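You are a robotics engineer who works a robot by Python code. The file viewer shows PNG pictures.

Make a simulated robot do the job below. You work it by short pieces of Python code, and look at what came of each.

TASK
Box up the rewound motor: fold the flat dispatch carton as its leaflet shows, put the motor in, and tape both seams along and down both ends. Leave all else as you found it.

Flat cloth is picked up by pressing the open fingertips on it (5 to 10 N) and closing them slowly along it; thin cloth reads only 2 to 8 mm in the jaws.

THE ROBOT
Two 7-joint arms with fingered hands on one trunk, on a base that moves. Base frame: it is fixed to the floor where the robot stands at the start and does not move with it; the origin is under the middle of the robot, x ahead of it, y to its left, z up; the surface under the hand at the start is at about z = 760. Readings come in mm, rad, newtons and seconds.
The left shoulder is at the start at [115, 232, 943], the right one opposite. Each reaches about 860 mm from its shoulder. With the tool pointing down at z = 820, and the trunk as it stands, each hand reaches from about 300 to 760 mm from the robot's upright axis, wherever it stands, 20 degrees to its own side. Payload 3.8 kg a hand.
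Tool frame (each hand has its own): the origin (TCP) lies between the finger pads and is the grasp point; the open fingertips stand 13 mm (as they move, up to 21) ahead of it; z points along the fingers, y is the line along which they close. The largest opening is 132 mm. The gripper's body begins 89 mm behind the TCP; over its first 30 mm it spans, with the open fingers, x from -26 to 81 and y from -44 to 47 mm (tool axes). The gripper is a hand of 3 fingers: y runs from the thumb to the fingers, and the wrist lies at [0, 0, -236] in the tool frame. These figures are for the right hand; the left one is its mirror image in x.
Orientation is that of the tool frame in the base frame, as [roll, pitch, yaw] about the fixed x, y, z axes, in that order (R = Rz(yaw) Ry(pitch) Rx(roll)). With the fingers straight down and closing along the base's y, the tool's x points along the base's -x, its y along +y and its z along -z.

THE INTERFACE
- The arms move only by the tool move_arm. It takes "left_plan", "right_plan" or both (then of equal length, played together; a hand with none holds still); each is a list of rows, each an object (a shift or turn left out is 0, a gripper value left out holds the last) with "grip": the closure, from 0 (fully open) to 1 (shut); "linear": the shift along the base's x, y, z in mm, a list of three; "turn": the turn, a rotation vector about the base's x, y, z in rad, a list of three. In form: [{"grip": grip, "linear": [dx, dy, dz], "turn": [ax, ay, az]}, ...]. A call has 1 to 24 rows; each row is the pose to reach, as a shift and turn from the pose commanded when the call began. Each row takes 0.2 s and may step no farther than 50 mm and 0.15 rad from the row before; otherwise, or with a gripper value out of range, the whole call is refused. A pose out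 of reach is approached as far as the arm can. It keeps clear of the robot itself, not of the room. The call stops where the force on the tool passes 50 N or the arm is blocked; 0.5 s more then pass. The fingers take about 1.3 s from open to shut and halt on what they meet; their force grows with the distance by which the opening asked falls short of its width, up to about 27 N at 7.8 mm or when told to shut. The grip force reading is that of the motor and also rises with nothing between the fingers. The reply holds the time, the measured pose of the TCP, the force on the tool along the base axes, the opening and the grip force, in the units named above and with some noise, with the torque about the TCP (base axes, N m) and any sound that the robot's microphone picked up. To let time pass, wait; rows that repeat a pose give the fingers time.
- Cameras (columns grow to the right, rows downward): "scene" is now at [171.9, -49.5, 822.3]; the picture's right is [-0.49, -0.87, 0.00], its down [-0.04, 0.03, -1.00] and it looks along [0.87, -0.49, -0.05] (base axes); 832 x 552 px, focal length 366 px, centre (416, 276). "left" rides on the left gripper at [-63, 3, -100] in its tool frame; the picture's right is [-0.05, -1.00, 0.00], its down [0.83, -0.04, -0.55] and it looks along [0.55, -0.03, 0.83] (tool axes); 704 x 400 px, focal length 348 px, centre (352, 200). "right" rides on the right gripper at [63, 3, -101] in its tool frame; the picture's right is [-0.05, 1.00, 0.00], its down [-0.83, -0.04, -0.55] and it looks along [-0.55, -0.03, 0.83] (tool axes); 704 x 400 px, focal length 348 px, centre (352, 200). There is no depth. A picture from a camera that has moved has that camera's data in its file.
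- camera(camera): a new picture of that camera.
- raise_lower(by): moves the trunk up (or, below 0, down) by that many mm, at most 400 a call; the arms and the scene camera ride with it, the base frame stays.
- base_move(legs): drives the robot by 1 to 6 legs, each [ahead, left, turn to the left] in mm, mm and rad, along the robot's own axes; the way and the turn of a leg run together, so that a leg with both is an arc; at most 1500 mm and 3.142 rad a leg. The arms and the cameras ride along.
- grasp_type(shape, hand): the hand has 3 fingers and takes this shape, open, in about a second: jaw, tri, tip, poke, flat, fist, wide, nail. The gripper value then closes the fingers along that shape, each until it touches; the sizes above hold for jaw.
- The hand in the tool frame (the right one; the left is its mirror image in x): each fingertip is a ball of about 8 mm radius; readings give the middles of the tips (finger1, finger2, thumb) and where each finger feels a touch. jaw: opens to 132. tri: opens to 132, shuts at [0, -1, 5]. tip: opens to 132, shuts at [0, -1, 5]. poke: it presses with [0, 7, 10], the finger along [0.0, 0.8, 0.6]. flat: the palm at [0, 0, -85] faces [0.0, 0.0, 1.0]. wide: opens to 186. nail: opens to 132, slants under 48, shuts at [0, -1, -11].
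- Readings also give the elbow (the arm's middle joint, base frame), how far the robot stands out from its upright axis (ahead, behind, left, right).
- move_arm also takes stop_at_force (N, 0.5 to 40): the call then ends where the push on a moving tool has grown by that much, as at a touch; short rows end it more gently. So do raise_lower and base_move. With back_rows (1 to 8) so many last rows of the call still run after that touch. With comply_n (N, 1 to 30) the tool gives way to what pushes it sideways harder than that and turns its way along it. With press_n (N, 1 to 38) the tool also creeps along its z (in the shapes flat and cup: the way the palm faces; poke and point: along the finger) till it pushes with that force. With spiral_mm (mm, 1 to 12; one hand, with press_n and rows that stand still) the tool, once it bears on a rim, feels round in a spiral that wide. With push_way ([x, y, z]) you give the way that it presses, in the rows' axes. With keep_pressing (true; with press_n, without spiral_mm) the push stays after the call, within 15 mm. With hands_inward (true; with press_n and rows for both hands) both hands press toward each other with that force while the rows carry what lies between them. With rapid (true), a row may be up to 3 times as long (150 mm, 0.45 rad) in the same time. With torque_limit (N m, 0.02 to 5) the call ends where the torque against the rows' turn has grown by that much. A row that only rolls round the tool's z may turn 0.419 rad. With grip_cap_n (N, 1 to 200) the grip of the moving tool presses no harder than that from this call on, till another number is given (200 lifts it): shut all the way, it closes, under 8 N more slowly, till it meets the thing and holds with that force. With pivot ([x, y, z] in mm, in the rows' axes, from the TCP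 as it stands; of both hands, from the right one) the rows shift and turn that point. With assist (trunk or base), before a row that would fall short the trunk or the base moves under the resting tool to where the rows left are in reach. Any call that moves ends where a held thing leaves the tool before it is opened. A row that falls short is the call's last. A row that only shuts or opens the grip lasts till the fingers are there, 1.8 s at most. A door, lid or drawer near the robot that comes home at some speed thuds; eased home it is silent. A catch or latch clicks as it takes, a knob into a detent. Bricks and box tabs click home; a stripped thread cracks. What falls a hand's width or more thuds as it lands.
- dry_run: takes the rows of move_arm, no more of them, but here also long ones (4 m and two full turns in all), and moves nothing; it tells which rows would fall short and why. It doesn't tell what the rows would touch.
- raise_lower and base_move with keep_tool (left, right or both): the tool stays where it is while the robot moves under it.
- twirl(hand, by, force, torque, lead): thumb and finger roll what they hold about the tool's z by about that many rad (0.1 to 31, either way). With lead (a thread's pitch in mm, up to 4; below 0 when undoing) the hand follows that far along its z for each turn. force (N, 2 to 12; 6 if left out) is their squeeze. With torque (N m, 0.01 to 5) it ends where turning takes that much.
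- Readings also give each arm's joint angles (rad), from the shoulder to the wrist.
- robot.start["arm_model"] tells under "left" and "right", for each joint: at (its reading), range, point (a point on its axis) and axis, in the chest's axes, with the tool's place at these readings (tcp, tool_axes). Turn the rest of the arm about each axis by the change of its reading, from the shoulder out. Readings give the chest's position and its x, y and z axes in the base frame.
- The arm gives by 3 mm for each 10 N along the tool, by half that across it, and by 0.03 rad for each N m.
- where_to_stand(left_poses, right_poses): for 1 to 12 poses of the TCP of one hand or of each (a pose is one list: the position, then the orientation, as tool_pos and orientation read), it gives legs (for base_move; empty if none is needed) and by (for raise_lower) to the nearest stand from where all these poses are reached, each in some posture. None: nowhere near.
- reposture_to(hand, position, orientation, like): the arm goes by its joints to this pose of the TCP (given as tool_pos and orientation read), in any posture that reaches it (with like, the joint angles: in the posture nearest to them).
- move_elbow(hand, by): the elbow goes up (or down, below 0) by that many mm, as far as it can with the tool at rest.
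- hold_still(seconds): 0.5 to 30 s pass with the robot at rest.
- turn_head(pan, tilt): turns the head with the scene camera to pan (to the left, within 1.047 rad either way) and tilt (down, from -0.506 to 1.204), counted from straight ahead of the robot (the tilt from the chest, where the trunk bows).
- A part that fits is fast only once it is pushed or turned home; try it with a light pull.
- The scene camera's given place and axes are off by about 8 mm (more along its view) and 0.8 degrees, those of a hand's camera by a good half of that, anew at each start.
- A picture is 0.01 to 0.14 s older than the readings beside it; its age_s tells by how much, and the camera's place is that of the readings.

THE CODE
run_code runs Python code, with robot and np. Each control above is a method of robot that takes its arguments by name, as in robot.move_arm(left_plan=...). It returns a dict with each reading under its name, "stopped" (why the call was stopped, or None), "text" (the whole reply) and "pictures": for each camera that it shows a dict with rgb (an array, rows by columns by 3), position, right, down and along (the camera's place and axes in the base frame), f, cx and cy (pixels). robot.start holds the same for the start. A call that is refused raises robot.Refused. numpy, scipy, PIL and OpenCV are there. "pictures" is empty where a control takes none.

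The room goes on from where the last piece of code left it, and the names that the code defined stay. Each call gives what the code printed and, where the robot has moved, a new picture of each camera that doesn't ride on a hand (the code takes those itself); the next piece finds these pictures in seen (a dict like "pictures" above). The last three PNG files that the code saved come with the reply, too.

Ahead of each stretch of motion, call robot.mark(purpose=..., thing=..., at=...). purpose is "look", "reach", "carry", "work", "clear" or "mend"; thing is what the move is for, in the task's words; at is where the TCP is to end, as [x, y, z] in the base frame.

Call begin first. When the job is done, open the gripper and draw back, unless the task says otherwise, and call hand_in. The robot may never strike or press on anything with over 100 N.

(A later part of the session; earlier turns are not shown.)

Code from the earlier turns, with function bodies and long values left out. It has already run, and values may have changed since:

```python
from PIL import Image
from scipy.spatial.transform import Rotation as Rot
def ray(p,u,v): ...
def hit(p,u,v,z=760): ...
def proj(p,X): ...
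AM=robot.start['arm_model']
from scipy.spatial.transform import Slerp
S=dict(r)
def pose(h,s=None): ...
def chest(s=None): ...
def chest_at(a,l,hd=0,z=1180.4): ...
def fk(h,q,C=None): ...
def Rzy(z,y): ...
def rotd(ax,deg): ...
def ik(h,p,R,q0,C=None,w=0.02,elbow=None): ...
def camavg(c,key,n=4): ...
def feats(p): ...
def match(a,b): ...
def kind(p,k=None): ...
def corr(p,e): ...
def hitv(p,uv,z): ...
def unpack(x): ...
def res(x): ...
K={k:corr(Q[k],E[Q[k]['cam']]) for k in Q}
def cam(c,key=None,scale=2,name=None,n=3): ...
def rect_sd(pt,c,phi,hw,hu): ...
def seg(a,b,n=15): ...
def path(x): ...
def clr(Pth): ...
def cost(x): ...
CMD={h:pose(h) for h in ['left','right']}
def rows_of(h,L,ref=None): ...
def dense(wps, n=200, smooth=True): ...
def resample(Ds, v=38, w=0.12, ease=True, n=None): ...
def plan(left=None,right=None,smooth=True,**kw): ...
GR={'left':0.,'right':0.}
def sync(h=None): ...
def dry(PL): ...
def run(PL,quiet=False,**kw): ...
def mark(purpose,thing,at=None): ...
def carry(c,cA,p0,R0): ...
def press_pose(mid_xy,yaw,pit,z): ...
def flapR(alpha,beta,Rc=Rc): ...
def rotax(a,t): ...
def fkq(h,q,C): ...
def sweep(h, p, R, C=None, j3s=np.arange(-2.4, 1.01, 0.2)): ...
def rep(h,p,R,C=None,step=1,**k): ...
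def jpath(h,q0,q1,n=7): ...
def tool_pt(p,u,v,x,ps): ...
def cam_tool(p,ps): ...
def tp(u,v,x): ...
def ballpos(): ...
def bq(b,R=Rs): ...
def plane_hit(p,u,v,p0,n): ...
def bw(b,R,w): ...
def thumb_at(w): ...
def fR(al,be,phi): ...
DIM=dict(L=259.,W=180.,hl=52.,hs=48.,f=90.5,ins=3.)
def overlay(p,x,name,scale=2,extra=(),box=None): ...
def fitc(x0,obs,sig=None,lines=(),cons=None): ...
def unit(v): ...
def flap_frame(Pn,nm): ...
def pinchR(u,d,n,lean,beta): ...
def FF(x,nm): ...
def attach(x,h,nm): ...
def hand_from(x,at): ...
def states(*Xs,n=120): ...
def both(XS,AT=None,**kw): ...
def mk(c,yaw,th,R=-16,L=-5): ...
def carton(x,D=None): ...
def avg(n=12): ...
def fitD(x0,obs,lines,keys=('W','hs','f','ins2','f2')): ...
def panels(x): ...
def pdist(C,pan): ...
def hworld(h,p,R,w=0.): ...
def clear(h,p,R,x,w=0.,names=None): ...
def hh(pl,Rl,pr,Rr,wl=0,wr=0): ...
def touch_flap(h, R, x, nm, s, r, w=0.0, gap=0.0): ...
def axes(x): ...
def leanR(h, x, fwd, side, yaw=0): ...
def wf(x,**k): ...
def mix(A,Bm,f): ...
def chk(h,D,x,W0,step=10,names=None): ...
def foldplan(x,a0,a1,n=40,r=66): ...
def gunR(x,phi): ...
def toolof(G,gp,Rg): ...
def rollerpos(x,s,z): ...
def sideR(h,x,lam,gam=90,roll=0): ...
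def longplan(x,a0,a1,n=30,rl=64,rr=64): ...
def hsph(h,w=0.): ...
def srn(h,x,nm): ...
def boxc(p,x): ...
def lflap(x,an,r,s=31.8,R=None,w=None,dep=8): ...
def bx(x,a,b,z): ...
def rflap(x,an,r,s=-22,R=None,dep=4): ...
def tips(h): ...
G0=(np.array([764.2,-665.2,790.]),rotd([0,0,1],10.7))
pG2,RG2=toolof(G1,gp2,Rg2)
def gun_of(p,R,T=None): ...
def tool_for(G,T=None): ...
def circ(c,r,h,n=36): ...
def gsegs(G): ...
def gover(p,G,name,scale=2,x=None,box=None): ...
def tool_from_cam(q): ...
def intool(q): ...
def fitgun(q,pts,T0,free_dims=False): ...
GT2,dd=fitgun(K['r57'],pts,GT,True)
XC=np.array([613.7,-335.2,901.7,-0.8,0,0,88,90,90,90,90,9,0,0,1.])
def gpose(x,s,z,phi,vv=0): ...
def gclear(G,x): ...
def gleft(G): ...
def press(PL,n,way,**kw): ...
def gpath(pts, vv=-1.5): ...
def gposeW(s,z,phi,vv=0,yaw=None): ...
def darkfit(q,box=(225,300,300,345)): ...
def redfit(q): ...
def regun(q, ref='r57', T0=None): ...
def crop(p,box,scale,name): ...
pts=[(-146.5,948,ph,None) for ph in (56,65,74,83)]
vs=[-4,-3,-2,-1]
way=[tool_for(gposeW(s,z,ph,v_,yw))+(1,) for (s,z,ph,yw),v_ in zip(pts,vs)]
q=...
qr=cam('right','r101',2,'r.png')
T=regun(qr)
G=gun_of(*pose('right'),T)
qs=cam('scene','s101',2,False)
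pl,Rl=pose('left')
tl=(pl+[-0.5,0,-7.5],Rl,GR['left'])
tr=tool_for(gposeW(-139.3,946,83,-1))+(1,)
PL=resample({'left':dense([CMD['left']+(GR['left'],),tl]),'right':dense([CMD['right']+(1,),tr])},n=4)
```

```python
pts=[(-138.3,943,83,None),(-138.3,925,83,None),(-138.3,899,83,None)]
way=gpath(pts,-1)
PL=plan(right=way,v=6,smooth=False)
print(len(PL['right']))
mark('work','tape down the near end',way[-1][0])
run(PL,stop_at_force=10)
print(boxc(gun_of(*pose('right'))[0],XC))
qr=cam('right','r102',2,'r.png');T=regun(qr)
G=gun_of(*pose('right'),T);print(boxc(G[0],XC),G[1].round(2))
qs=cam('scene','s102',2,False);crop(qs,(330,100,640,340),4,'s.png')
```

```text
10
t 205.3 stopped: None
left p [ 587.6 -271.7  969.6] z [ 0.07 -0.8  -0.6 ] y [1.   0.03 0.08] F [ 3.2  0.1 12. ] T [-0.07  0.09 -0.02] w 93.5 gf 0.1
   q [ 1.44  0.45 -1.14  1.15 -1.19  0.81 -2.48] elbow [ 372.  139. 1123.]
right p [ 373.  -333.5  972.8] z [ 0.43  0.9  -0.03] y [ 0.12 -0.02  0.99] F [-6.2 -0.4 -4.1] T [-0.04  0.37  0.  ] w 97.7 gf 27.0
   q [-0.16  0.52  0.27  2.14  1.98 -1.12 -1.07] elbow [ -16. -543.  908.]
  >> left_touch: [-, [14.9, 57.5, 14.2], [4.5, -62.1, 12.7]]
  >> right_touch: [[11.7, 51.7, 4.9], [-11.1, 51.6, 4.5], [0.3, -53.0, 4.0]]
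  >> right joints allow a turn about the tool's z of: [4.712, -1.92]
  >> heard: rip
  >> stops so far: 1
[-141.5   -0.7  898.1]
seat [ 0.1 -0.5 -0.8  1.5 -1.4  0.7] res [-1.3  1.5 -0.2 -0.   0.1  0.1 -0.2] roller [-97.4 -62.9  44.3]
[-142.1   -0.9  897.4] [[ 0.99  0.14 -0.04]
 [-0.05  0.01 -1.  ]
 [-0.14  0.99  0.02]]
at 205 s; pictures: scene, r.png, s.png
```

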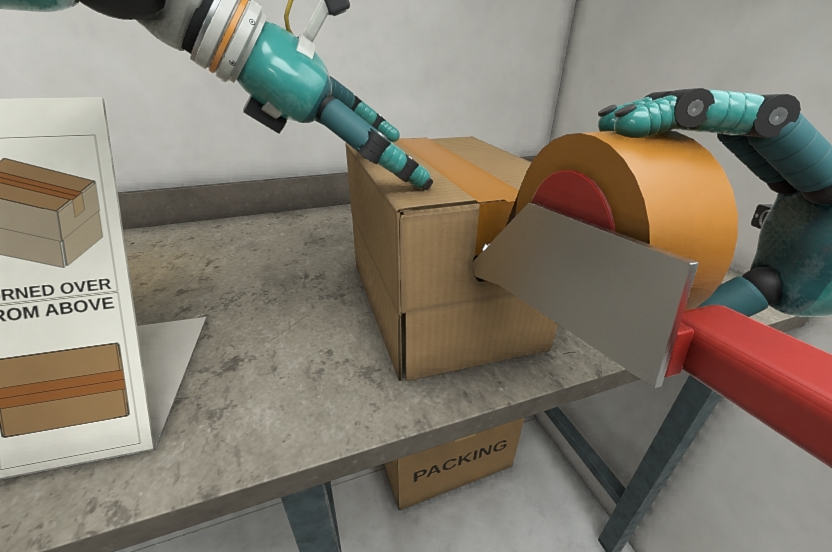

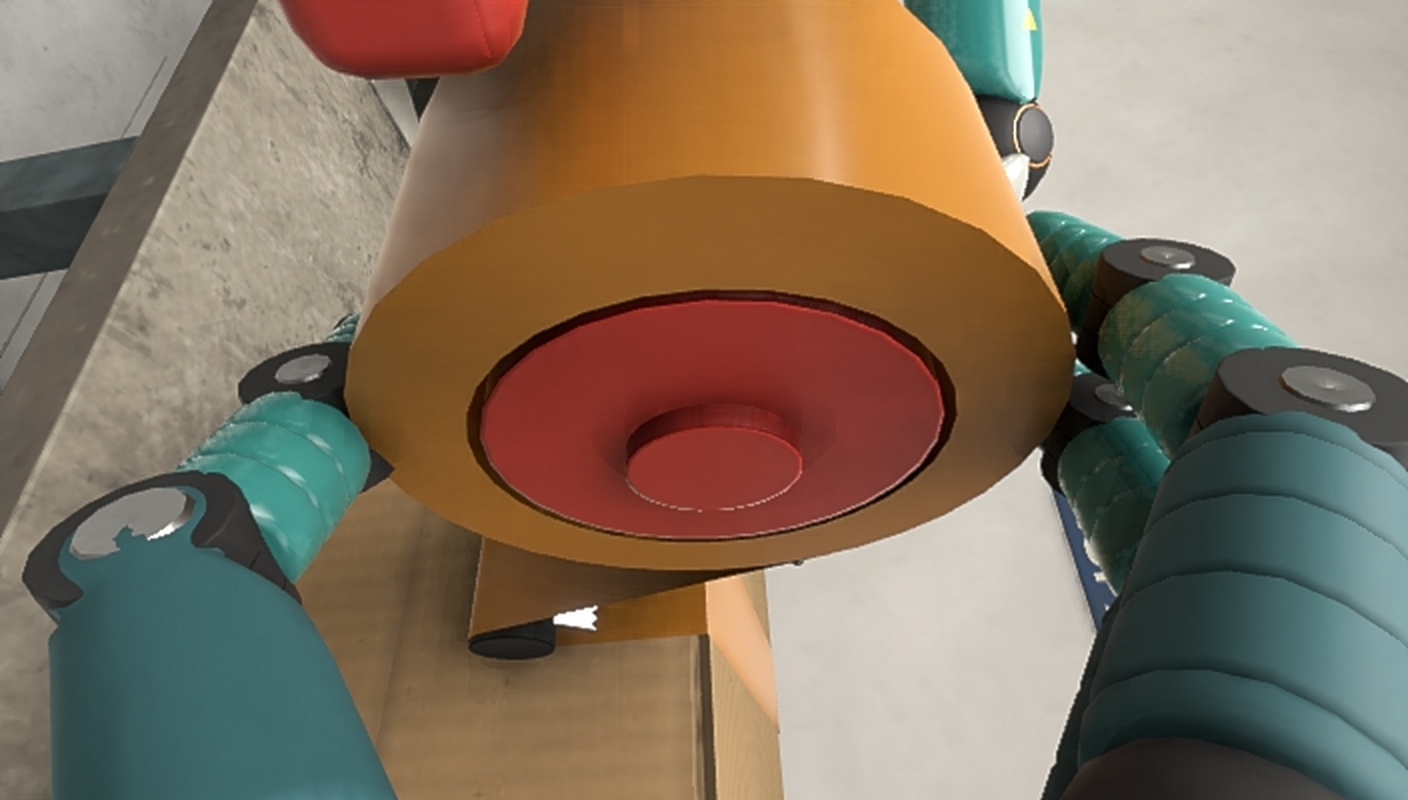

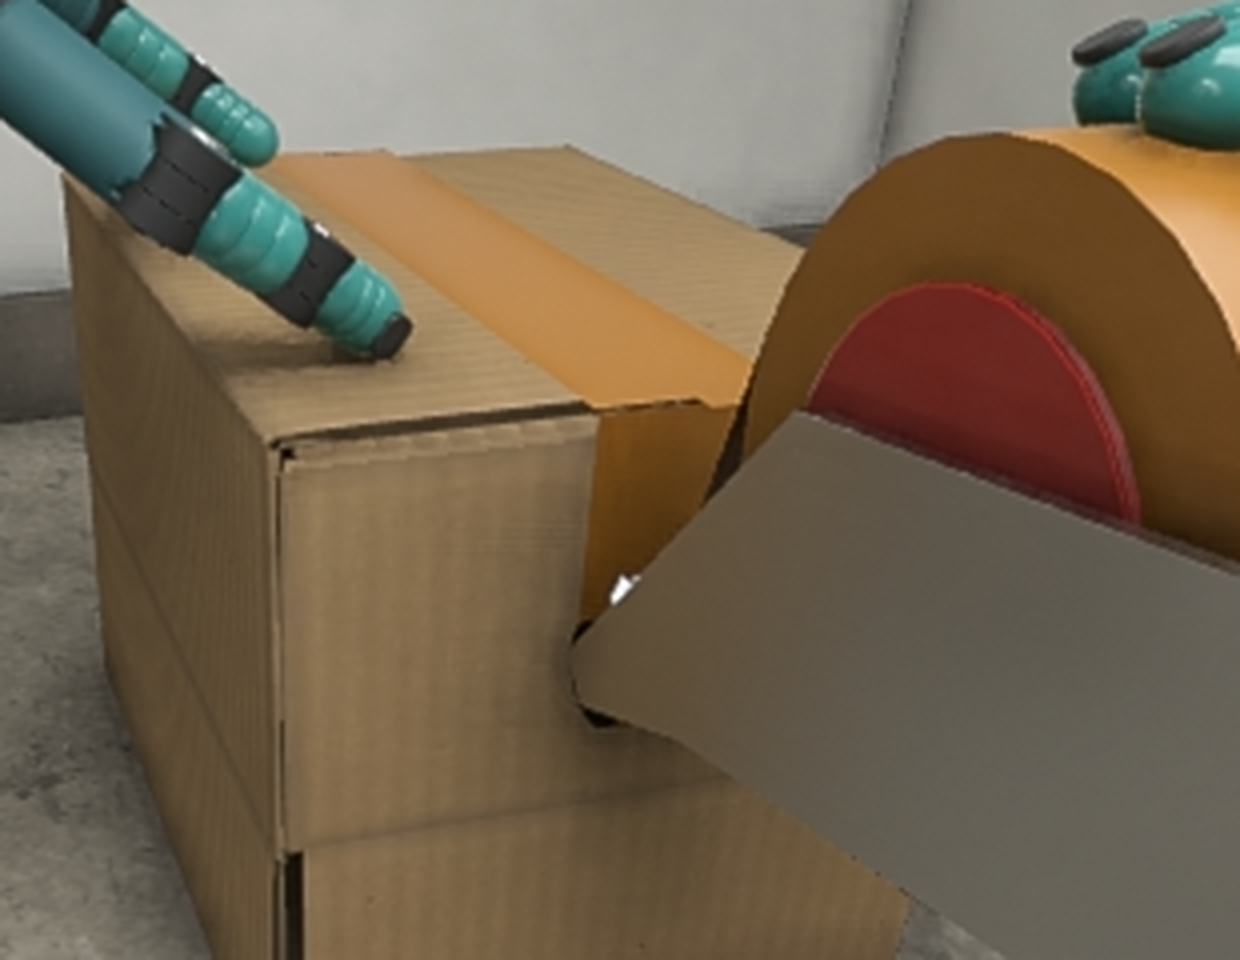

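```python
GT=T
pts=[(-139.3,897,75,None),(-139.5,897,65,None),(-139.5,897,55,None),(-139.5,897,46,None),(-139.5,897,38,None)]
way=gpath(pts,-1)
q=np.array(S['right_joint angles'])
for w_ in way: 
    q,e=ik('right',w_[0],w_[1],q);G=gun_of(w_[0],w_[1]);print(w_[0].round(0),q.round(2),round(e,1),gclear(G,XC),gleft(G))
PL=plan(right=way,v=10,w=0.06)
print(len(PL['right']))
mark('work','cut the tape',way[-1][0])
run(PL,stop_at_force=12)
qr=cam('right','r103',2,'r.png');T=regun(qr)
G=gun_of(*pose('right'),T);print(boxc(G[0],XC),G[1].round(2),np.degrees(np.arctan2(G[1][0,0],-G[1][2,0])))
qs=cam('scene','s103',2,False);crop(qs,(330,100,640,340),4,'s.png')
```

```text
[ 386. -335.  984.] [-0.11  0.59  0.26  2.15  1.96 -1.07 -0.88] 0.0 (0.0, 125, 459) 70.5
[ 402. -335.  998.] [-0.05  0.7   0.23  2.15  1.95 -1.04 -0.61] 0.0 (0.0, 125, 459) 66.6
[ 421. -336. 1009.] [ 0.04  0.8   0.2   2.11  1.95 -1.04 -0.38] 0.0 (0.0, 125, 459) 62.6
[ 439. -337. 1016.] [ 0.14  0.88  0.15  2.05  1.97 -1.06 -0.2 ] 0.0 (0.0, 125, 458) 53.1
[ 456. -338. 1020.] [ 0.23  0.93  0.09  1.98  1.99 -1.09 -0.07] 0.0 (0.0, 125, 457) 43.9
15
t 209.9 stopped: None
left p [ 587.2 -272.   969.5] z [ 0.07 -0.8  -0.6 ] y [1.   0.03 0.08] F [ 1.8  0.6 12.3] T [-0.08  0.    0.18] w 93.0 gf 0.1
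   q [ 1.44  0.45 -1.14  1.14 -1.19  0.8  -2.48] elbow [ 372.  139. 1124.]
right p [ 452.1 -337.6 1022. ] z [ 0.3   0.91 -0.29] y [ 0.79 -0.07  0.61] F [-6.8 -0.7 -2.2] T [-0.    0.46  0.1 ] w 97.6 gf 26.5
   q [ 0.22  0.95  0.09  1.98  2.   -1.08 -0.06] elbow [ 108. -634.  992.]
  >> left_touch: [-, [15.4, 57.9, 13.3], [5.3, -61.0, 12.8]]
  >> right_touch: [[11.6, 51.8, 5.5], [-10.7, 51.9, 5.6], [0.3, -53.1, 2.7]]
  >> right joints allow a turn about the tool's z of: [3.665, -2.967]
  >> heard: snap
  >> stops so far: 1
seat [ 0.5 -1.1 -1.1  0.9 -0.3  1. ] res [-1.2  1.4 -0.2  0.   0.2  0.2 -0.3] roller [-96.4 -63.4  45.6]
[-146.3    1.5  899. ] [[ 0.6   0.8  -0.05]
 [-0.02 -0.05 -1.  ]
 [-0.8   0.6  -0.01]] 36.85801405745669
at 210 s; pictures: scene, r.png, s.png
```

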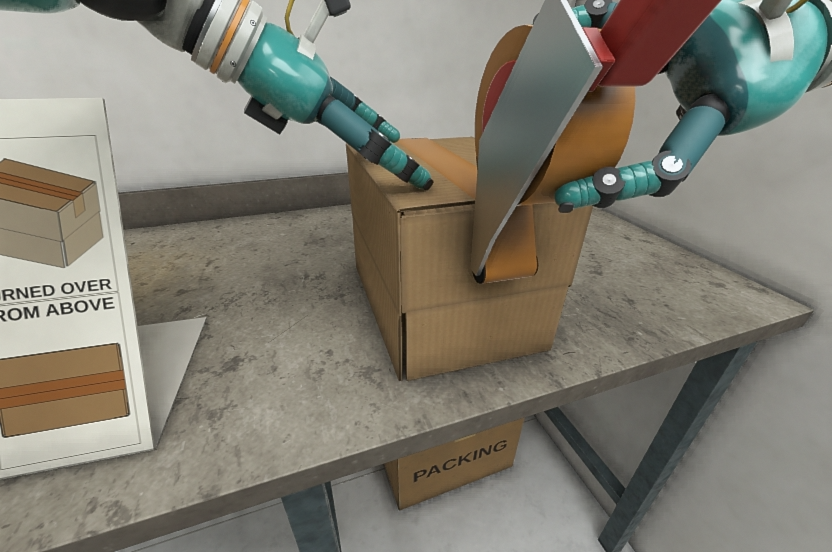

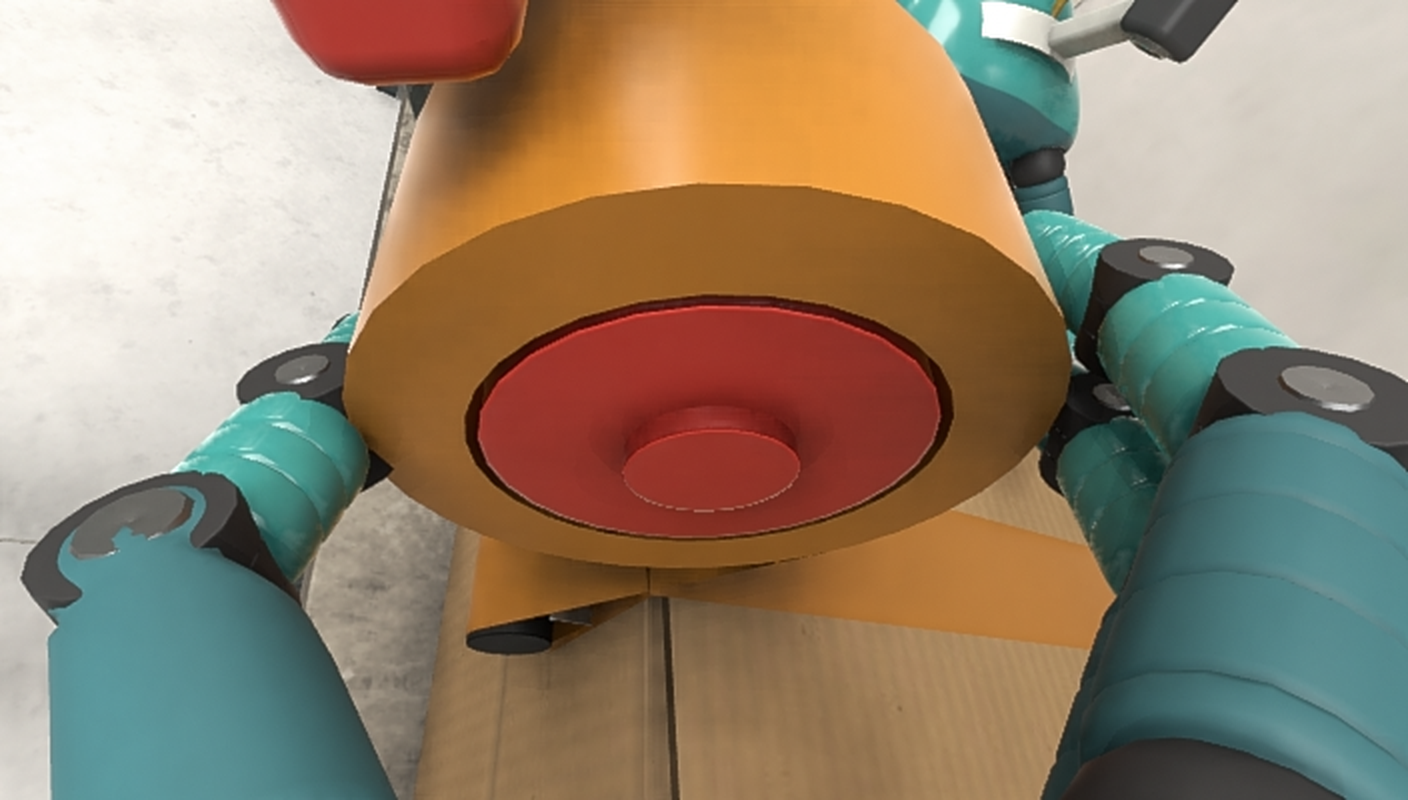

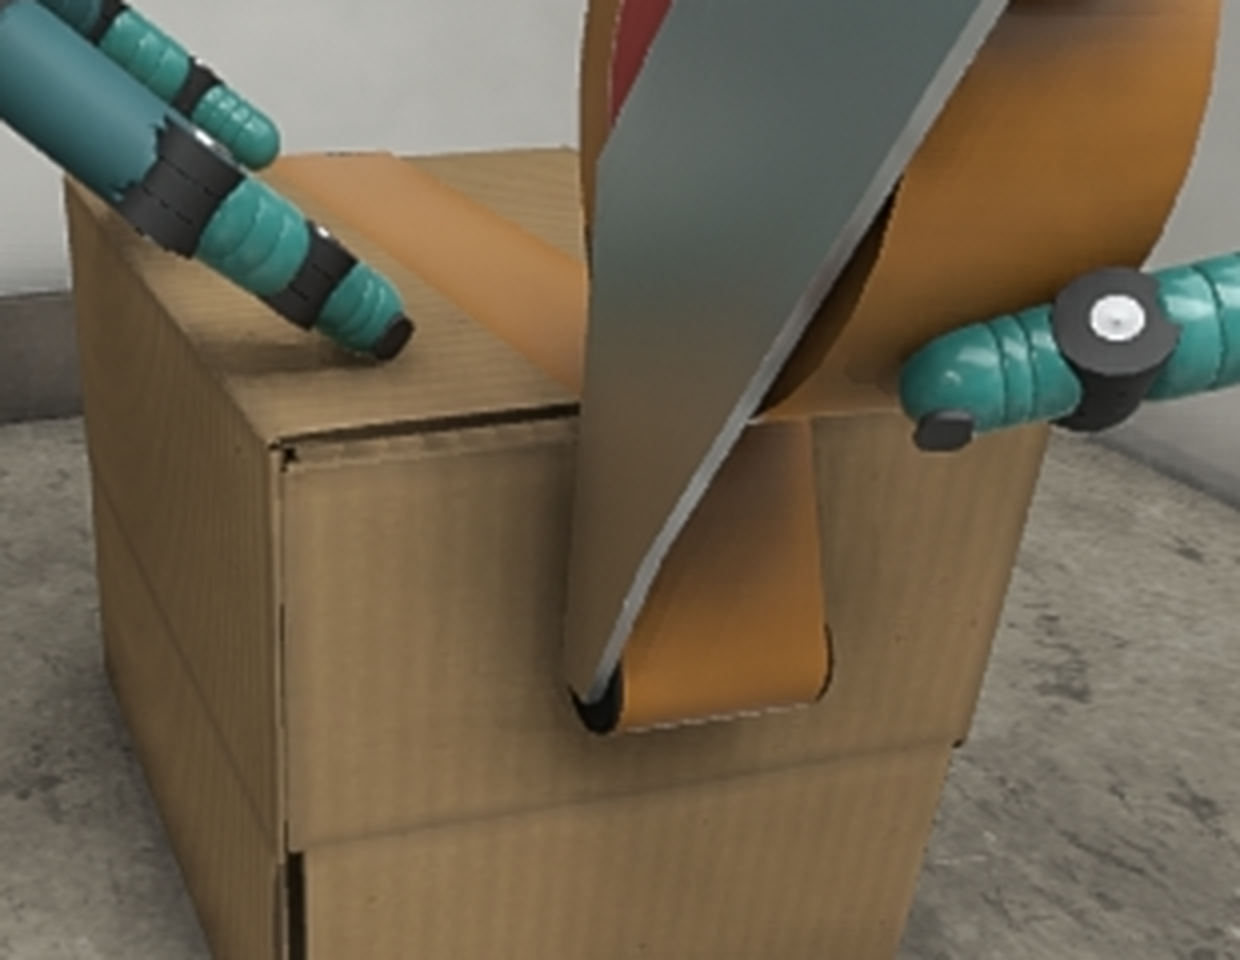

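```python
GT=T
for h in ('left','right'): print(h,np.array(AM[h]['range']).round(2).tolist())
P_,R_,pts=fk('right',np.array(S['right_joint angles']),chest());print(np.array(pts).round(0),[round(float(np.linalg.norm(pts[i+1]-pts[i]))) for i in range(len(pts)-1)])
print(pG2,RG2,G0,GT2,GT)
```

```text
left [[-1.15, 2.97], [-0.4, 2.57], [-2.57, 2.57], [0.03, 2.51], [-2.86, 2.86], [-2.01, 2.01], [-3.0, 3.0]]
right [[-1.15, 2.97], [-0.4, 2.57], [-2.57, 2.57], [0.03, 2.51], [-2.86, 2.86], [-2.01, 2.01], [-3.0, 3.0]]
[[  39. -308. 1177.]
 [  45. -376. 1177.]
 [  55. -454. 1121.]
 [ 109. -635.  993.]
 [ 206. -624. 1014.]
 [ 380. -554. 1089.]
 [ 397. -504. 1073.]] [69, 97, 228, 100, 202, 55]
[ 649.583 -629.723  794.   ] [[-0.903 -0.154  0.402]
 [-0.14   0.988  0.063]
 [-0.407  0.    -0.914]] (array([ 764.2, -665.2,  790. ]), array([[ 0.983, -0.186,  0.   ],
       [ 0.186,  0.983,  0.   ],
       [ 0.   ,  0.   ,  1.   ]])) (array([-97.364, -61.109,  47.429]), array([[-0.917,  0.004, -0.4  ],
       [-0.003,  1.   ,  0.018],
       [ 0.4  ,  0.018, -0.917]])) (array([-96.408, -63.447,  45.554]), array([[-0.918, -0.005, -0.397],
       [-0.015,  1.   ,  0.022],
       [ 0.397,  0.026, -0.917]]))
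at 210 s; pictures: none, as the robot has not moved
```

```python
print({k:v for k,v in S.items() if 'stand' in k or 'out' in k})
p0,R0=CMD['right'];Gc=gun_of(p0,R0)
pD,RD=tool_for(G0);print(pD,RD.round(2))
def gmix(Ga,Gb,f): return Slerp([0,1],Rot.from_matrix([Ga[1],Gb[1]]))(f).as_matrix()
def tcpR(f): return Slerp([0,1],Rot.from_matrix([R0,RD]))(f).as_matrix()
print(np.degrees(Rot.from_matrix(RD@R0.T).magnitude()))
wayA=[(p0+[-35,-8,12],tcpR(0.04),1),(np.array([415,-400,1035.]),tcpR(0.2),1)]
wayB=[(np.array([465,-510,1015.]),tcpR(0.52),1),(np.array([570,-600,930.]),tcpR(0.88),1),(pD+[-8,0,45],RD,1),(pD+[0,0,8],RD,1)]
PL=plan(right=wayA+wayB,v=40,w=0.12)
q=np.array(S['right_joint angles'])
for p,R,g in PL['right']:
    q,e=ik('right',p,R,q);G=gun_of(p,R);print(p.round(0),q.round(2),round(e,1),gclear(G,XC),fk('right',q)[2][3].round(0),(G[0]+G[1]@[-287,33,0]).round(0),min(clear('right',p,R,XC,98).values()))
dry(PL)
```

```text
{"right joints allow a turn about the tool's z of": [3.665, -2.967], 'stands out': [624.0, 280.0, 339.0, 579.0]}
[ 647.081 -624.529  794.916] [[-0.9  -0.2   0.39]
 [-0.18  0.98  0.1 ]
 [-0.4   0.02 -0.92]]
107.63463755590998
[ 437. -341. 1026.] [ 0.18  0.96  0.13  2.04  2.01 -1.08 -0.06] 0.0 (12.7, 131, 455) [  97. -640.  996.] [ 303. -330. 1148.] 85.6
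[ 419. -351. 1032.] [ 0.15  1.01  0.19  2.07  2.02 -1.13 -0.09] 0.0 (26.5, 137, 439) [  88. -649. 1008.] [ 280. -338. 1148.] 97.8
[ 416. -371. 1034.] [ 0.16  1.05  0.22  2.04  2.04 -1.22 -0.18] 0.0 (21.2, 139, 408) [  91. -657. 1022.] [ 270. -356. 1141.] 102.4
[ 415. -395. 1035.] [ 0.17  1.1   0.25  1.99  2.06 -1.31 -0.27] 0.0 (19.3, 141, 375) [  93. -664. 1036.] [ 263. -379. 1133.] 99.8
[ 417. -417. 1034.] [ 0.19  1.14  0.27  1.94  2.05 -1.38 -0.37] 0.0 (10.5, 143, 345) [  98. -669. 1049.] [ 259. -401. 1123.] 93.7
[ 424. -440. 1032.] [ 0.23  1.17  0.25  1.88  2.03 -1.45 -0.48] 0.0 (16.5, 144, 315) [ 107. -672. 1061.] [ 261. -425. 1111.] 89.5
[ 435. -462. 1028.] [ 0.28  1.21  0.22  1.8   2.   -1.51 -0.59] 0.0 (33.8, 145, 287) [ 117. -674. 1073.] [ 267. -450. 1097.] 90.8
[ 447. -484. 1023.] [ 0.34  1.23  0.18  1.73  1.95 -1.56 -0.71] 0.0 (48.1, 146, 261) [ 129. -675. 1083.] [ 276. -475. 1082.] 93.5
[ 461. -504. 1017.] [ 0.4   1.25  0.13  1.67  1.89 -1.59 -0.82] 0.0 (59.2, 147, 237) [ 140. -674. 1091.] [ 286. -500. 1067.] 90.2
[ 474. -522. 1010.] [ 0.45  1.26  0.08  1.62  1.82 -1.61 -0.94] 0.0 (66.4, 148, 217) [ 150. -673. 1098.] [ 297. -524. 1051.] 85.3
[ 490. -540.  999.] [ 0.51  1.26  0.02  1.56  1.75 -1.62 -1.06] 0.0 (70.7, 146, 199) [ 160. -670. 1101.] [ 312. -549. 1031.] 81.6
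[ 509. -558.  985.] [ 0.56  1.25 -0.04  1.5   1.66 -1.61 -1.18] 0.0 (76.6, 141, 183) [ 171. -666. 1102.] [ 329. -574. 1009.] 81.2
[ 528. -574.  969.] [ 0.61  1.23 -0.1   1.44  1.57 -1.58 -1.3 ] 0.0 (87.8, 135, 170) [ 182. -661. 1101.] [ 349. -598.  985.] 86.0
[ 548. -588.  951.] [ 0.65  1.21 -0.16  1.39  1.48 -1.53 -1.42] 0.0 (102.4, 127, 160) [ 193. -655. 1097.] [ 370. -620.  961.] 96.1
[ 568. -599.  932.] [ 0.68  1.18 -0.21  1.34  1.39 -1.47 -1.52] 0.0 (115.2, 118, 154) [ 202. -649. 1092.] [ 392. -641.  935.] 105.8
[ 594. -611.  906.] [ 0.74  1.12 -0.27  1.23  1.32 -1.4  -1.64] 0.0 (127.6, 99, 147) [ 219. -636. 1084.] [ 419. -660.  906.] 114.6
[ 619. -620.  877.] [ 0.79  1.05 -0.33  1.09  1.25 -1.32 -1.75] 0.0 (137.6, 76, 134) [ 238. -620. 1076.] [ 445. -675.  874.] 122.0
[ 638. -624.  843.] [ 0.83  0.99 -0.37  0.97  1.19 -1.22 -1.85] 0.0 (143.5, 49, 124) [ 252. -604. 1065.] [ 467. -685.  838.] 125.2
[ 645. -625.  816.] [ 0.84  0.93 -0.39  0.87  1.18 -1.16 -1.91] 0.0 (143.6, 24, 123) [ 261. -592. 1057.] [ 474. -686.  812.] 125.5
[ 647. -625.  803.] [ 0.85  0.91 -0.4   0.82  1.17 -1.14 -1.94] 0.0 (143.5, 10, 123) [ 266. -585. 1053.] [ 476. -686.  798.] 127.3
DRY 20 rows: every row is in reach
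right fingertips at the last pose, as now bent (base frame): [[385.0, -756.0, 796.0], [407.0, -759.0, 804.0], [377.0, -872.0, 799.0]]
at 210 s; pictures: scene
```

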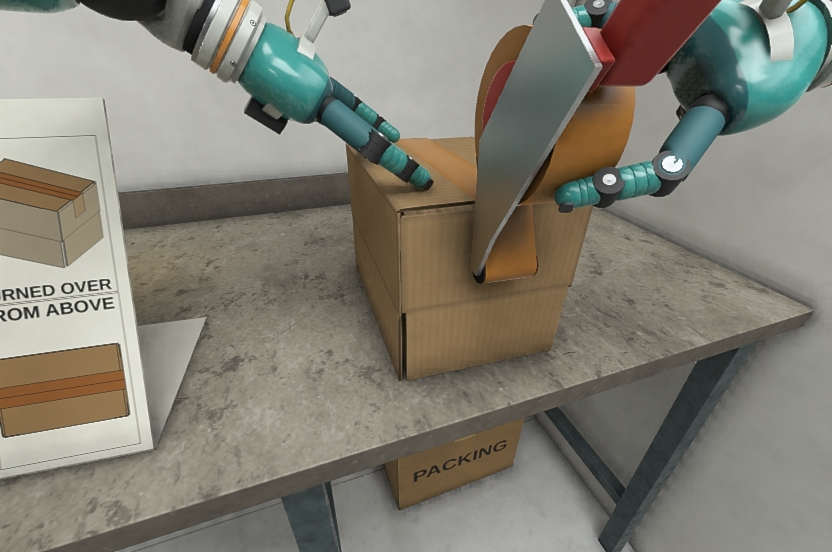

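```python
WF=44;PSI=28;AL0=36
def fl_R(h,al,ang,x):
    u,v,k=axes(x);n=-v if h=='left' else v;a=np.radians(ang);al=np.radians(al)
    d=-np.cos(a)*u+np.sin(a)*k;e=np.sin(a)*u+np.cos(a)*k
    R0=Rzy(np.cos(al)*n-np.sin(al)*d,-e if h=='left' else e)
    C,r=hsph(h,WF);tip=C[:,2]>-30;mt=tip&(C[:,1]<0);mf=tip&(C[:,1]>0)
    def con(R,m): P=C[m]@R.T;i=np.argmax(P@n+r[m]);return P[i]+r[m][i]*n
    from scipy.optimize import brentq
    b=brentq(lambda b:(con(rotd(d,b)@R0,mt)-con(rotd(d,b)@R0,mf))@n,-25,25)
    R=rotd(d,b)@R0
    return R,con(R,mt),con(R,mf),n,b
def flip_local(h,x,rhos):
    # pose relative to the contact axis point on the wall, rolling without slip
    out=[];prev=None
    for rho in rhos:
        R,ct,cf,n,b=fl_R(h,AL0*np.cos(np.radians(rho)),PSI+rho,x);Q=rotd(axes(x)[1],rho)
        Rb=Q.T@R;cb=Q.T@(ct+cf)/2
        if prev is None: p=-cb
        else:
            p0,Rb0,cb0=prev;cm=(cb0+Rb0@Rb.T@cb)/2;p=p0+cm-Rb@Rb0.T@cm
            p=p-n*((p+cb)@n)
        prev=(p,Rb,cb);out.append((Q@p,R,p+Q.T@ct,p+Q.T@cf,b))
    return out
rh=np.linspace(0,180,91)
for h in ('left','right'):
    o=flip_local(h,XC,rh)
    for r_,e in list(zip(rh,o))[::9]: print(h,r_,e[0].round(1),e[1][:,2].round(2),e[1][:,1].round(2),'thumb',e[2].round(1),'fing',e[3].round(1),round(e[4],1))
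```

```text
left 0.0 [-0.4 17.9  2.2] [ 0.46 -0.81 -0.37] [-0.46  0.14 -0.88] thumb [18.2 -0.3 24.7] fing [-18.2   0.3 -24.7] -7.6
left 18.0 [ 0.7 18.   1.8] [ 0.3  -0.82 -0.48] [-0.71  0.14 -0.69] thumb [18.5 -0.3 24.5] fing [-18.2   0.3 -24.7] -7.3
left 36.0 [ 1.7 18.   0. ] [ 0.11 -0.87 -0.48] [-0.89  0.13 -0.44] thumb [19.1 -0.3 24. ] fing [-18.    0.3 -24.8] -6.5
left 54.0 [ 1.5 18.  -3. ] [-0.05 -0.93 -0.37] [-0.98  0.1  -0.14] thumb [20.1 -0.3 23.3] fing [-17.8   0.2 -25.1] -5.2
left 72.0 [-0.6 17.5 -6.2] [-0.1  -0.98 -0.18] [-0.98  0.07  0.17] thumb [21.2 -0.3 22.4] fing [-17.3   0.2 -25.4] -3.3
left 90.0 [-4.6 16.7 -8.2] [-0.03 -1.    0.01] [-0.88  0.03  0.47] thumb [22.3 -0.3 21.5] fing [-16.6   0.2 -26. ] -1.1
left 108.0 [-8.8 17.7 -9.1] [ 0.09 -0.98  0.17] [-0.69  0.07  0.72] thumb [23.6 -0.3 21.1] fing [  5.5  -0.1 -37.5] -3.3
left 126.0 [-13.8  18.2  -7.8] [ 0.27 -0.93  0.23] [-0.44  0.1   0.9 ] thumb [24.9 -0.3 20.7] fing [  6.   -0.1 -37.7] -5.2
left 144.0 [-17.9  18.3  -3.9] [ 0.46 -0.87  0.17] [-0.14  0.12  0.98] thumb [26.1 -0.4 20.3] fing [  6.4  -0.1 -37.8] -6.5
left 162.0 [-19.8  18.3   2. ] [ 0.56 -0.83  0.01] [0.17 0.13 0.98] thumb [26.9 -0.4 20. ] fing [  6.6  -0.1 -37.9] -7.3
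left 180.0 [-18.8  18.2   8.3] [ 0.56 -0.81 -0.18] [0.47 0.13 0.88] thumb [27.2 -0.4 19.9] fing [  6.6  -0.1 -37.9] -7.6
right 0.0 [ -2.4 -17.9  -0.7] [ 0.58  0.79 -0.18] [ 0.46 -0.14  0.88] thumb [-10.3   0.1 -28.9] fing [10.3 -0.1 28.9] -7.6
right 18.0 [ -2.1 -18.   -0.4] [ 0.48  0.81 -0.33] [ 0.71 -0.14  0.69] thumb [-10.    0.1 -29. ] fing [10.3 -0.1 28.9] -7.3
right 36.0 [ -1.2 -18.   -1.1] [ 0.31  0.86 -0.39] [ 0.89 -0.13  0.44] thumb [ -9.2   0.1 -29.3] fing [10.5 -0.1 28.9] -6.5
right 54.0 [ -0.7 -18.   -3.2] [ 0.15  0.93 -0.35] [ 0.98 -0.1   0.14] thumb [ -8.    0.1 -29.7] fing [10.8 -0.2 28.7] -5.2
right 72.0 [ -1.6 -17.5  -6.1] [ 0.04  0.98 -0.2 ] [ 0.98 -0.07 -0.17] thumb [ -6.7   0.1 -30.1] fing [11.4 -0.2 28.6] -3.3
right 90.0 [ -4.4 -16.5  -8.6] [ 0.03  1.   -0.01] [ 0.88 -0.03 -0.47] thumb [ -5.4   0.1 -30.5] fing [33.5 -0.5 17. ] -1.1
right 108.0 [ -9.7 -17.4  -8.8] [0.19 0.98 0.09] [ 0.69 -0.07 -0.72] thumb [ -4.3   0.1 -31.4] fing [34.2 -0.5 16.5] -3.3
right 126.0 [-15.  -17.8  -6.2] [0.37 0.92 0.08] [ 0.44 -0.1  -0.9 ] thumb [ -3.2   0.  -32.2] fing [34.6 -0.5 16.1] -5.2
right 144.0 [-18.8 -17.8  -1.3] [ 0.51  0.86 -0.03] [ 0.14 -0.12 -0.98] thumb [ -2.3   0.  -33. ] fing [34.9 -0.5 15.9] -6.5
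right 162.0 [-19.8 -17.7   5. ] [ 0.55  0.81 -0.2 ] [-0.17 -0.13 -0.98] thumb [ -1.6   0.  -33.5] fing [35.1 -0.5 15.7] -7.3
right 180.0 [-17.7 -17.7  11.2] [ 0.48  0.8  -0.37] [-0.47 -0.13 -0.88] thumb [ -1.3   0.  -33.7] fing [35.1 -0.5 15.7] -7.6
at 210 s; pictures: none, as the robot has not moved
```

```python
from scipy.spatial import cKDTree
def quad(a,b,d,n=40,m=50):
    return np.array([a+(b-a)*s+d*t for s in np.linspace(0,1,n) for t in np.linspace(0,1,m)])
fb,tp,bb=np.array([484,-17,760.]),np.array([634,-31,1025.]),np.array([671,-36,760.]);dl=np.array([30,320,0.])
STP=np.vstack([quad(fb,tp,dl),quad(tp,bb,dl)]);STT=cKDTree(STP)
def armsph(h,q,C=None):
    _,_,pts=fk(h,q,C);o=[];r=[]
    for a,b,ra,rb in ((pts[1],pts[3],58,55),(pts[3],pts[5],52,45)):
        for f in np.linspace(0,1,9): o.append(a+(b-a)*f);r.append(ra+(rb-ra)*f)
    return np.array(o),np.array(r)
def allsph(h,p,R,w,q=None,C=None):
    A,r=hworld(h,p,R,w)
    if q is not None: A2,r2=armsph(h,q,C);A=np.vstack([A,A2]);r=np.r_[r,r2]
    return A,r
def room(h,p,R,w,q=None,C=None):
    A,r=allsph(h,p,R,w,q,C);d=STT.query(A)[0]-r
    bz=np.sqrt(np.maximum(427-A[:,0],0)**2+np.maximum(A[:,2]-760,0)**2)-r
    return dict(stand=round(d.min()),bench=round(bz.min()),wall=round((A[:,1]-r).min()+820))
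def boxclear(h,p,R,w,x,q=None,C=None):
    A,r=allsph(h,p,R,w,q,C);d={k:float((pdist(A,v)-r-1.8).min()) for k,v in panels(x).items()};k=min(d,key=d.get);return k,round(d[k])
print({k:v for k,v in robot.start.items() if 'chest' in k})
for z in (931,1000,1060,1120,1180):
    C=chest_at(0,0,0,z);print(z,C[0],fk('right',np.zeros(7),C)[2][1].round(0))
print(list(K.keys()))
print(DIM,XC.round(1))
```

```text
{'chest position': [68.7, -0.1, 931.1], 'chest axes': [[0.8015, 0.0, -0.598], [0.0, 1.0, 0.0], [0.598, 0.0, 0.8015]]}
931 [ 66.5   0.  931. ] [  83. -243.  919.]
1000 [  43.675    0.    1000.   ] [  61. -243.  990.]
1060 [  23.828    0.    1060.   ] [  42. -243. 1053.]
1120 [   3.98    0.   1120.  ] [  23. -243. 1115.]
1180 [ -15.868    0.    1180.   ] [   4. -243. 1177.]
['scene', 'left', 'right', 's1', 's2', 's3', 'left3', 'right3', 'r4', 's5', 'r5', 'l5', 'r6', 's6', 'r7', 's7', 'r8', 'r9', 'r10', 'r11', 's8', 'r12', 'r13', 'r14', 's9', 'r15', 's10', 'r16', 's11', 'r17', 's12', 'r18', 's13', 'r19', 'r20', 's14', 'r21', 's15', 'r22', 's16', 's17', 'r23', 's18', 'r24', 's19', 'r25', 'l25', 'l26', 's20', 'l27', 's21', 's22', 'l28', 'r28', 's23', 'l29', 'r29', 's24', 'l30', 'r30', 's25', 'l31', 'r31', 's26', 'l32', 'r32', 's27', 'l33', 'r33', 's28', 'l34', 'r34', 's29', 'l35', 'r35', 's30', 'l36', 'r36', 's31', 'l37', 'r37', 's32', 'l38', 'r38', 's33', 'l39', 'r39', 's34', 'l40', 'r40', 's35', 'l41', 'r41', 's36', 'l42', 'r42', 's37', 'l43', 'r43', 's38', 'l44', 'r44', 's39', 'r45', 's40', 'r46', 's41', 'r47', 's42', 's43', 'l48', 'r48', 's44', 'r49', 's45', 'l50', 'r50', 's46', 'l51', 'r51', 's47', 's48', 'r52', 'r53', 'r54', 'r55', 'r56', 'r57', 's49', 'l52', 's50', 'l53', 'r58', 's51', 'l54', 's52', 'l55', 'r59', 's53', 'r60', 's54', 'r61', 's55', 'r62', 's56', 'r63', 'l56',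 'r64', 'r65', 'l57', 'r66', 'l58', 'l59', 's57', 's58', 'r67', 'l60', 's59', 'r68', 'l61', 'r69', 's60', 'r70', 'r100', 'l100', 's100', 'r101', 's101', 'l101', 'r102', 's102', 'r103', 's103']
{'L': 259.0, 'W': 180.0, 'hl': 52.0, 'hs': 48.0, 'f': 89.5, 'ins': 3.0} [ 613.7 -335.2  901.7   -0.8    0.     0.    88.    90.    90.    90.    90.     9.     0.     0.     1. ]
at 210 s; pictures: none, as the robot has not moved
```

```python
for j4 in (0.03,0.15,0.3,0.5):
    pts=fk('right',np.array([0,0,0,j4,0,0,0]))[2];print(j4,np.linalg.norm(pts[5]-pts[1]).round(1))
M=np.array([975,-372,796.]);L=[]
for k,p in K.items():
    d=(M-p['position'])@p['along']
    if d<50: continue
    uv=proj(p,M)
    h_,w_=p['rgb'].shape[:2]
    if 30<uv[0]<w_-30 and 20<uv[1]<h_-20:
        im=p['rgb'][int(uv[1])-3:int(uv[1])+4,int(uv[0])-3:int(uv[0])+4].reshape(-1,3).mean(0)
        if im[1]>im[0]*1.1: L.append((round(float(np.linalg.norm(M-p['position']))),k,uv.round(),p['position'].round()))
L.sort(key=lambda e:e[0])
for e in L: print(e)
ims=[]
for e in L[:6]:
    u_,v_=e[2];ims.append(np.array(Image.fromarray(K[e[1]]['rgb']).crop((u_-90,v_-60,u_+90,v_+60)).resize((720,480),Image.LANCZOS)))
Image.fromarray(np.vstack([np.hstack(ims[i:i+2]) for i in (0,2,4)])).save('m.png')
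```

```text
0.03 620.8
0.15 622.7
0.3 621.9
0.5 615.4
(371, 'r59', array([508., 341.]), array([ 785., -419., 1111.]))
(375, 'r60', array([511., 342.]), array([ 779., -418., 1112.]))
(378, 'r61', array([509., 343.]), array([ 775., -418., 1113.]))
(392, 'r58', array([461., 360.]), array([ 745., -416., 1111.]))
(401, 'r62', array([493., 348.]), array([ 775., -418., 1141.]))
(429, 'r9', array([453., 238.]), array([ 598., -262.,  969.]))
(442, 'r23', array([469., 264.]), array([ 613., -135.,  884.]))
(444, 'r65', array([487., 362.]), array([ 751., -418., 1176.]))
(446, 'r64', array([484., 362.]), array([ 752., -417., 1179.]))
(480, 'r63', array([492., 370.]), array([ 687., -417., 1177.]))
(484, 'r66', array([489., 372.]), array([ 680., -416., 1177.]))
(508, 'r56', array([538., 343.]), array([ 553., -645.,  867.]))
(516, 'r57', array([527., 309.]), array([ 552., -645.,  908.]))
(531, 'r55', array([510., 316.]), array([ 534., -647.,  909.]))
(589, 'r54', array([525., 368.]), array([ 489., -682.,  919.]))
(617, 'r52', array([514., 354.]), array([ 460., -679.,  944.]))
(658, 'r103', array([551., 367.]), array([ 392., -410., 1097.]))
(737, 's18', array([397., 154.]), array([ 287., -167.,  964.]))
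(738, 's14', array([397., 156.]), array([ 287., -167.,  969.]))
(738, 's15', array([397., 155.]), array([ 287., -167.,  967.]))
(738, 's16', array([397., 155.]), array([ 287., -167.,  966.]))
(758, 's5', array([399., 204.]), array([ 295., -167., 1062.]))
(758, 's6', array([400., 204.]), array([ 295., -167., 1062.]))
(758, 's7', array([399., 204.]), array([ 295., -167., 1062.]))
(758, 's13', array([399., 204.]), array([ 295., -167., 1062.]))
(759, 's8', array([399., 204.]), array([ 295., -167., 1062.]))
(759, 's9', array([399., 204.]), array([ 295., -167., 1062.]))
(759, 's11', array([399., 204.]), array([ 294., -167., 1062.]))
(759, 's12', array([399., 204.]), array([ 294., -167., 1062.]))
(760, 's10', array([400., 204.]), array([ 294., -167., 1062.]))
(889, 'scene', array([530., 269.]), array([173.,  10., 824.]))
(913, 's3', array([474., 284.]), array([ 195.,    5., 1084.]))
(971, 'right3', array([242., 151.]), array([ 194., -337., 1372.]))
at 210 s; pictures: m.png
```

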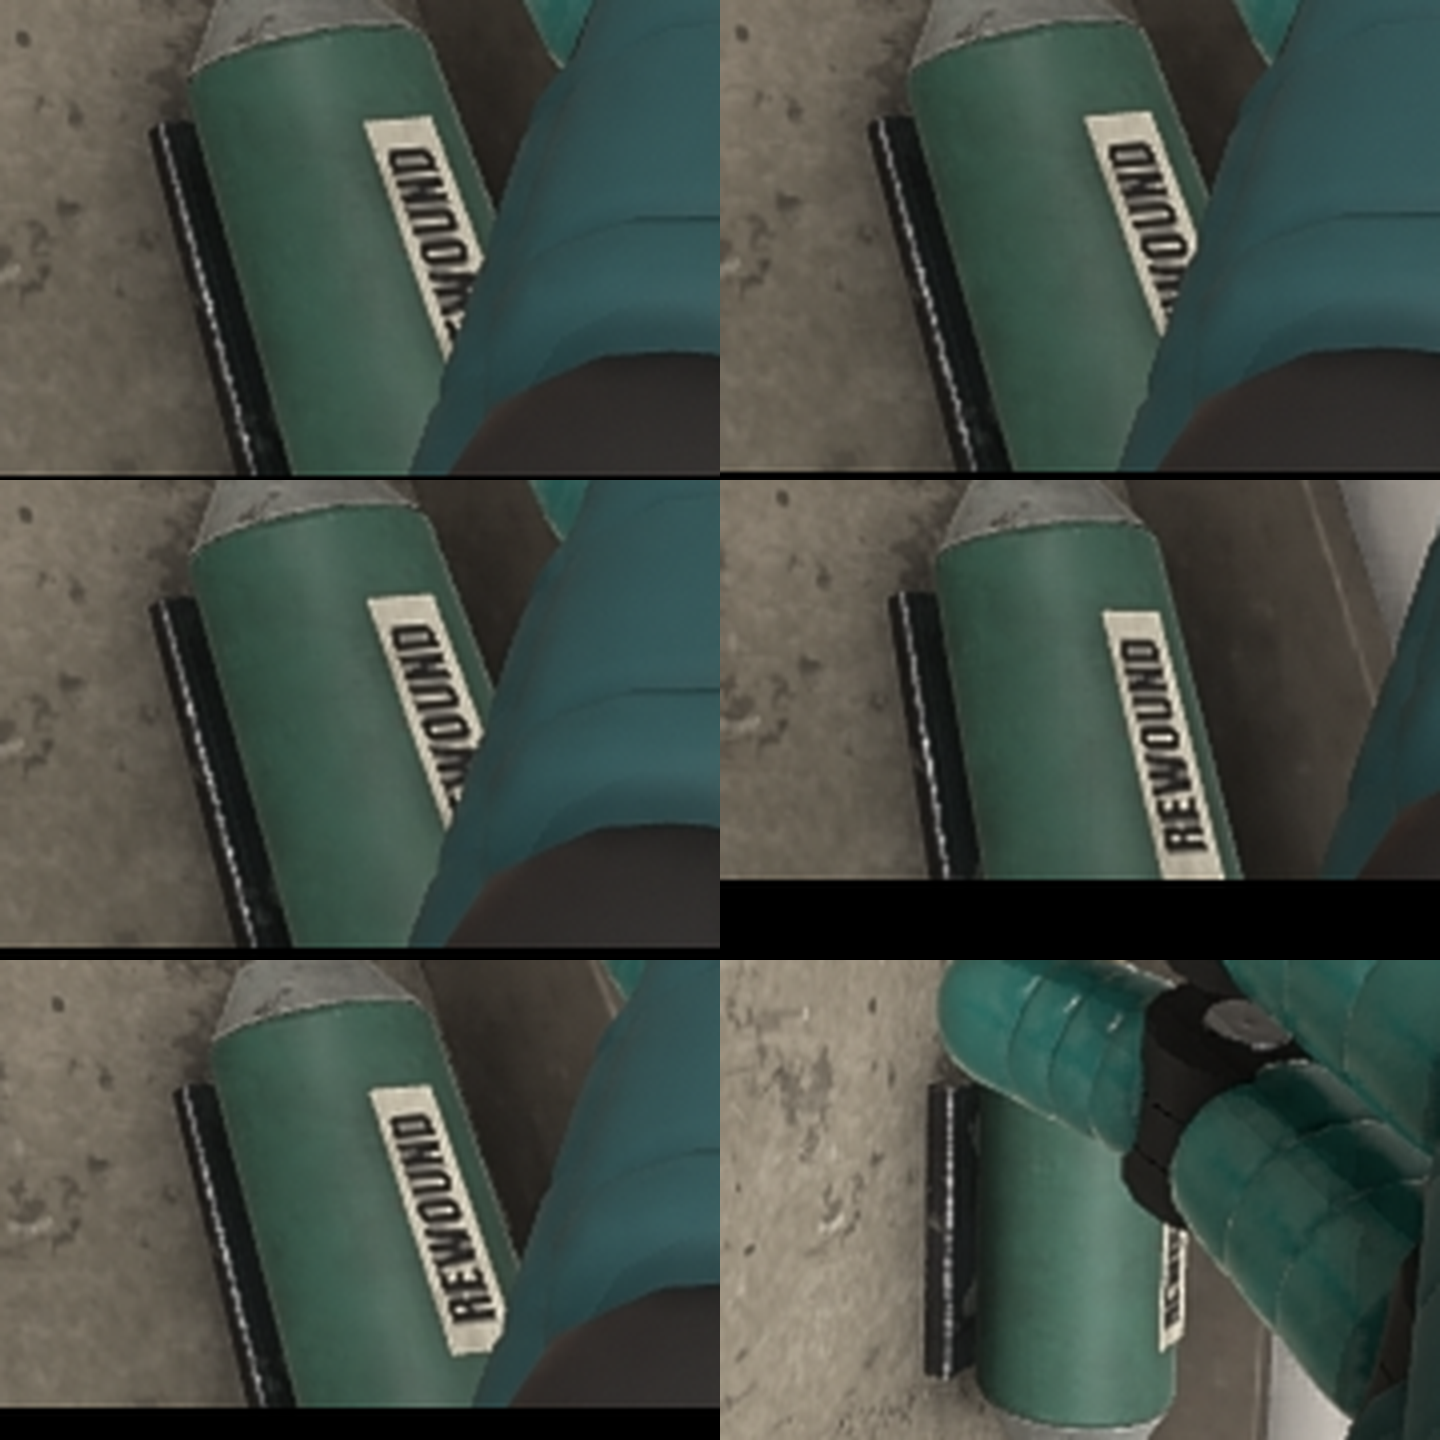

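```python
p=K['s103']
for uv in [(400,509),(513,466),(386,470),(600,541)]: print(uv,hit(p,*uv,0).round(0))
for uv in [(284,496),(326,484),(332,483),(298,551),(340,551),(690,366),(740,348)]:
    o,d=ray(p,*uv);print(uv,[(o+d*(a-o[0])/d[0]).round(0) for a in (450,480,520)])
ims=[np.array(Image.fromarray(K[k]['rgb'])) for k in ('s1','s2','s3','s5')]
Image.fromarray(np.vstack([np.hstack(ims[:2]),np.hstack(ims[2:])])).save('m.png')
print(robot.start['stands out'])
```

```text
(400, 509) [ 729. -302.    0.]
(513, 466) [ 736. -658.    0.]
(386, 470) [ 846. -294.    0.]
(600, 541) [ 492. -762.    0.]
(284, 496) [array([ 450., -112.,  691.]), array([ 480., -104.,  641.]), array([520., -94., 574.])]
(326, 484) [array([ 450., -152.,  689.]), array([ 480., -149.,  639.]), array([ 520., -146.,  571.])]
(332, 483) [array([ 450., -158.,  687.]), array([ 480., -156.,  637.]), array([ 520., -154.,  569.])]
(298, 551) [array([ 450., -107.,  578.]), array([480., -99., 513.]), array([520., -88., 426.])]
(340, 551) [array([ 450., -151.,  543.]), array([ 480., -149.,  473.]), array([ 520., -145.,  379.])]
(690, 366) [array([ 450., -644.,  695.]), array([ 480., -709.,  645.]), array([ 520., -795.,  579.])]
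(740, 348) [array([ 450., -739.,  700.]), array([ 480., -816.,  651.]), array([ 520., -919.,  586.])]
[526.0, 301.0, 327.0, 619.0]
at 210 s; pictures: m.png
```

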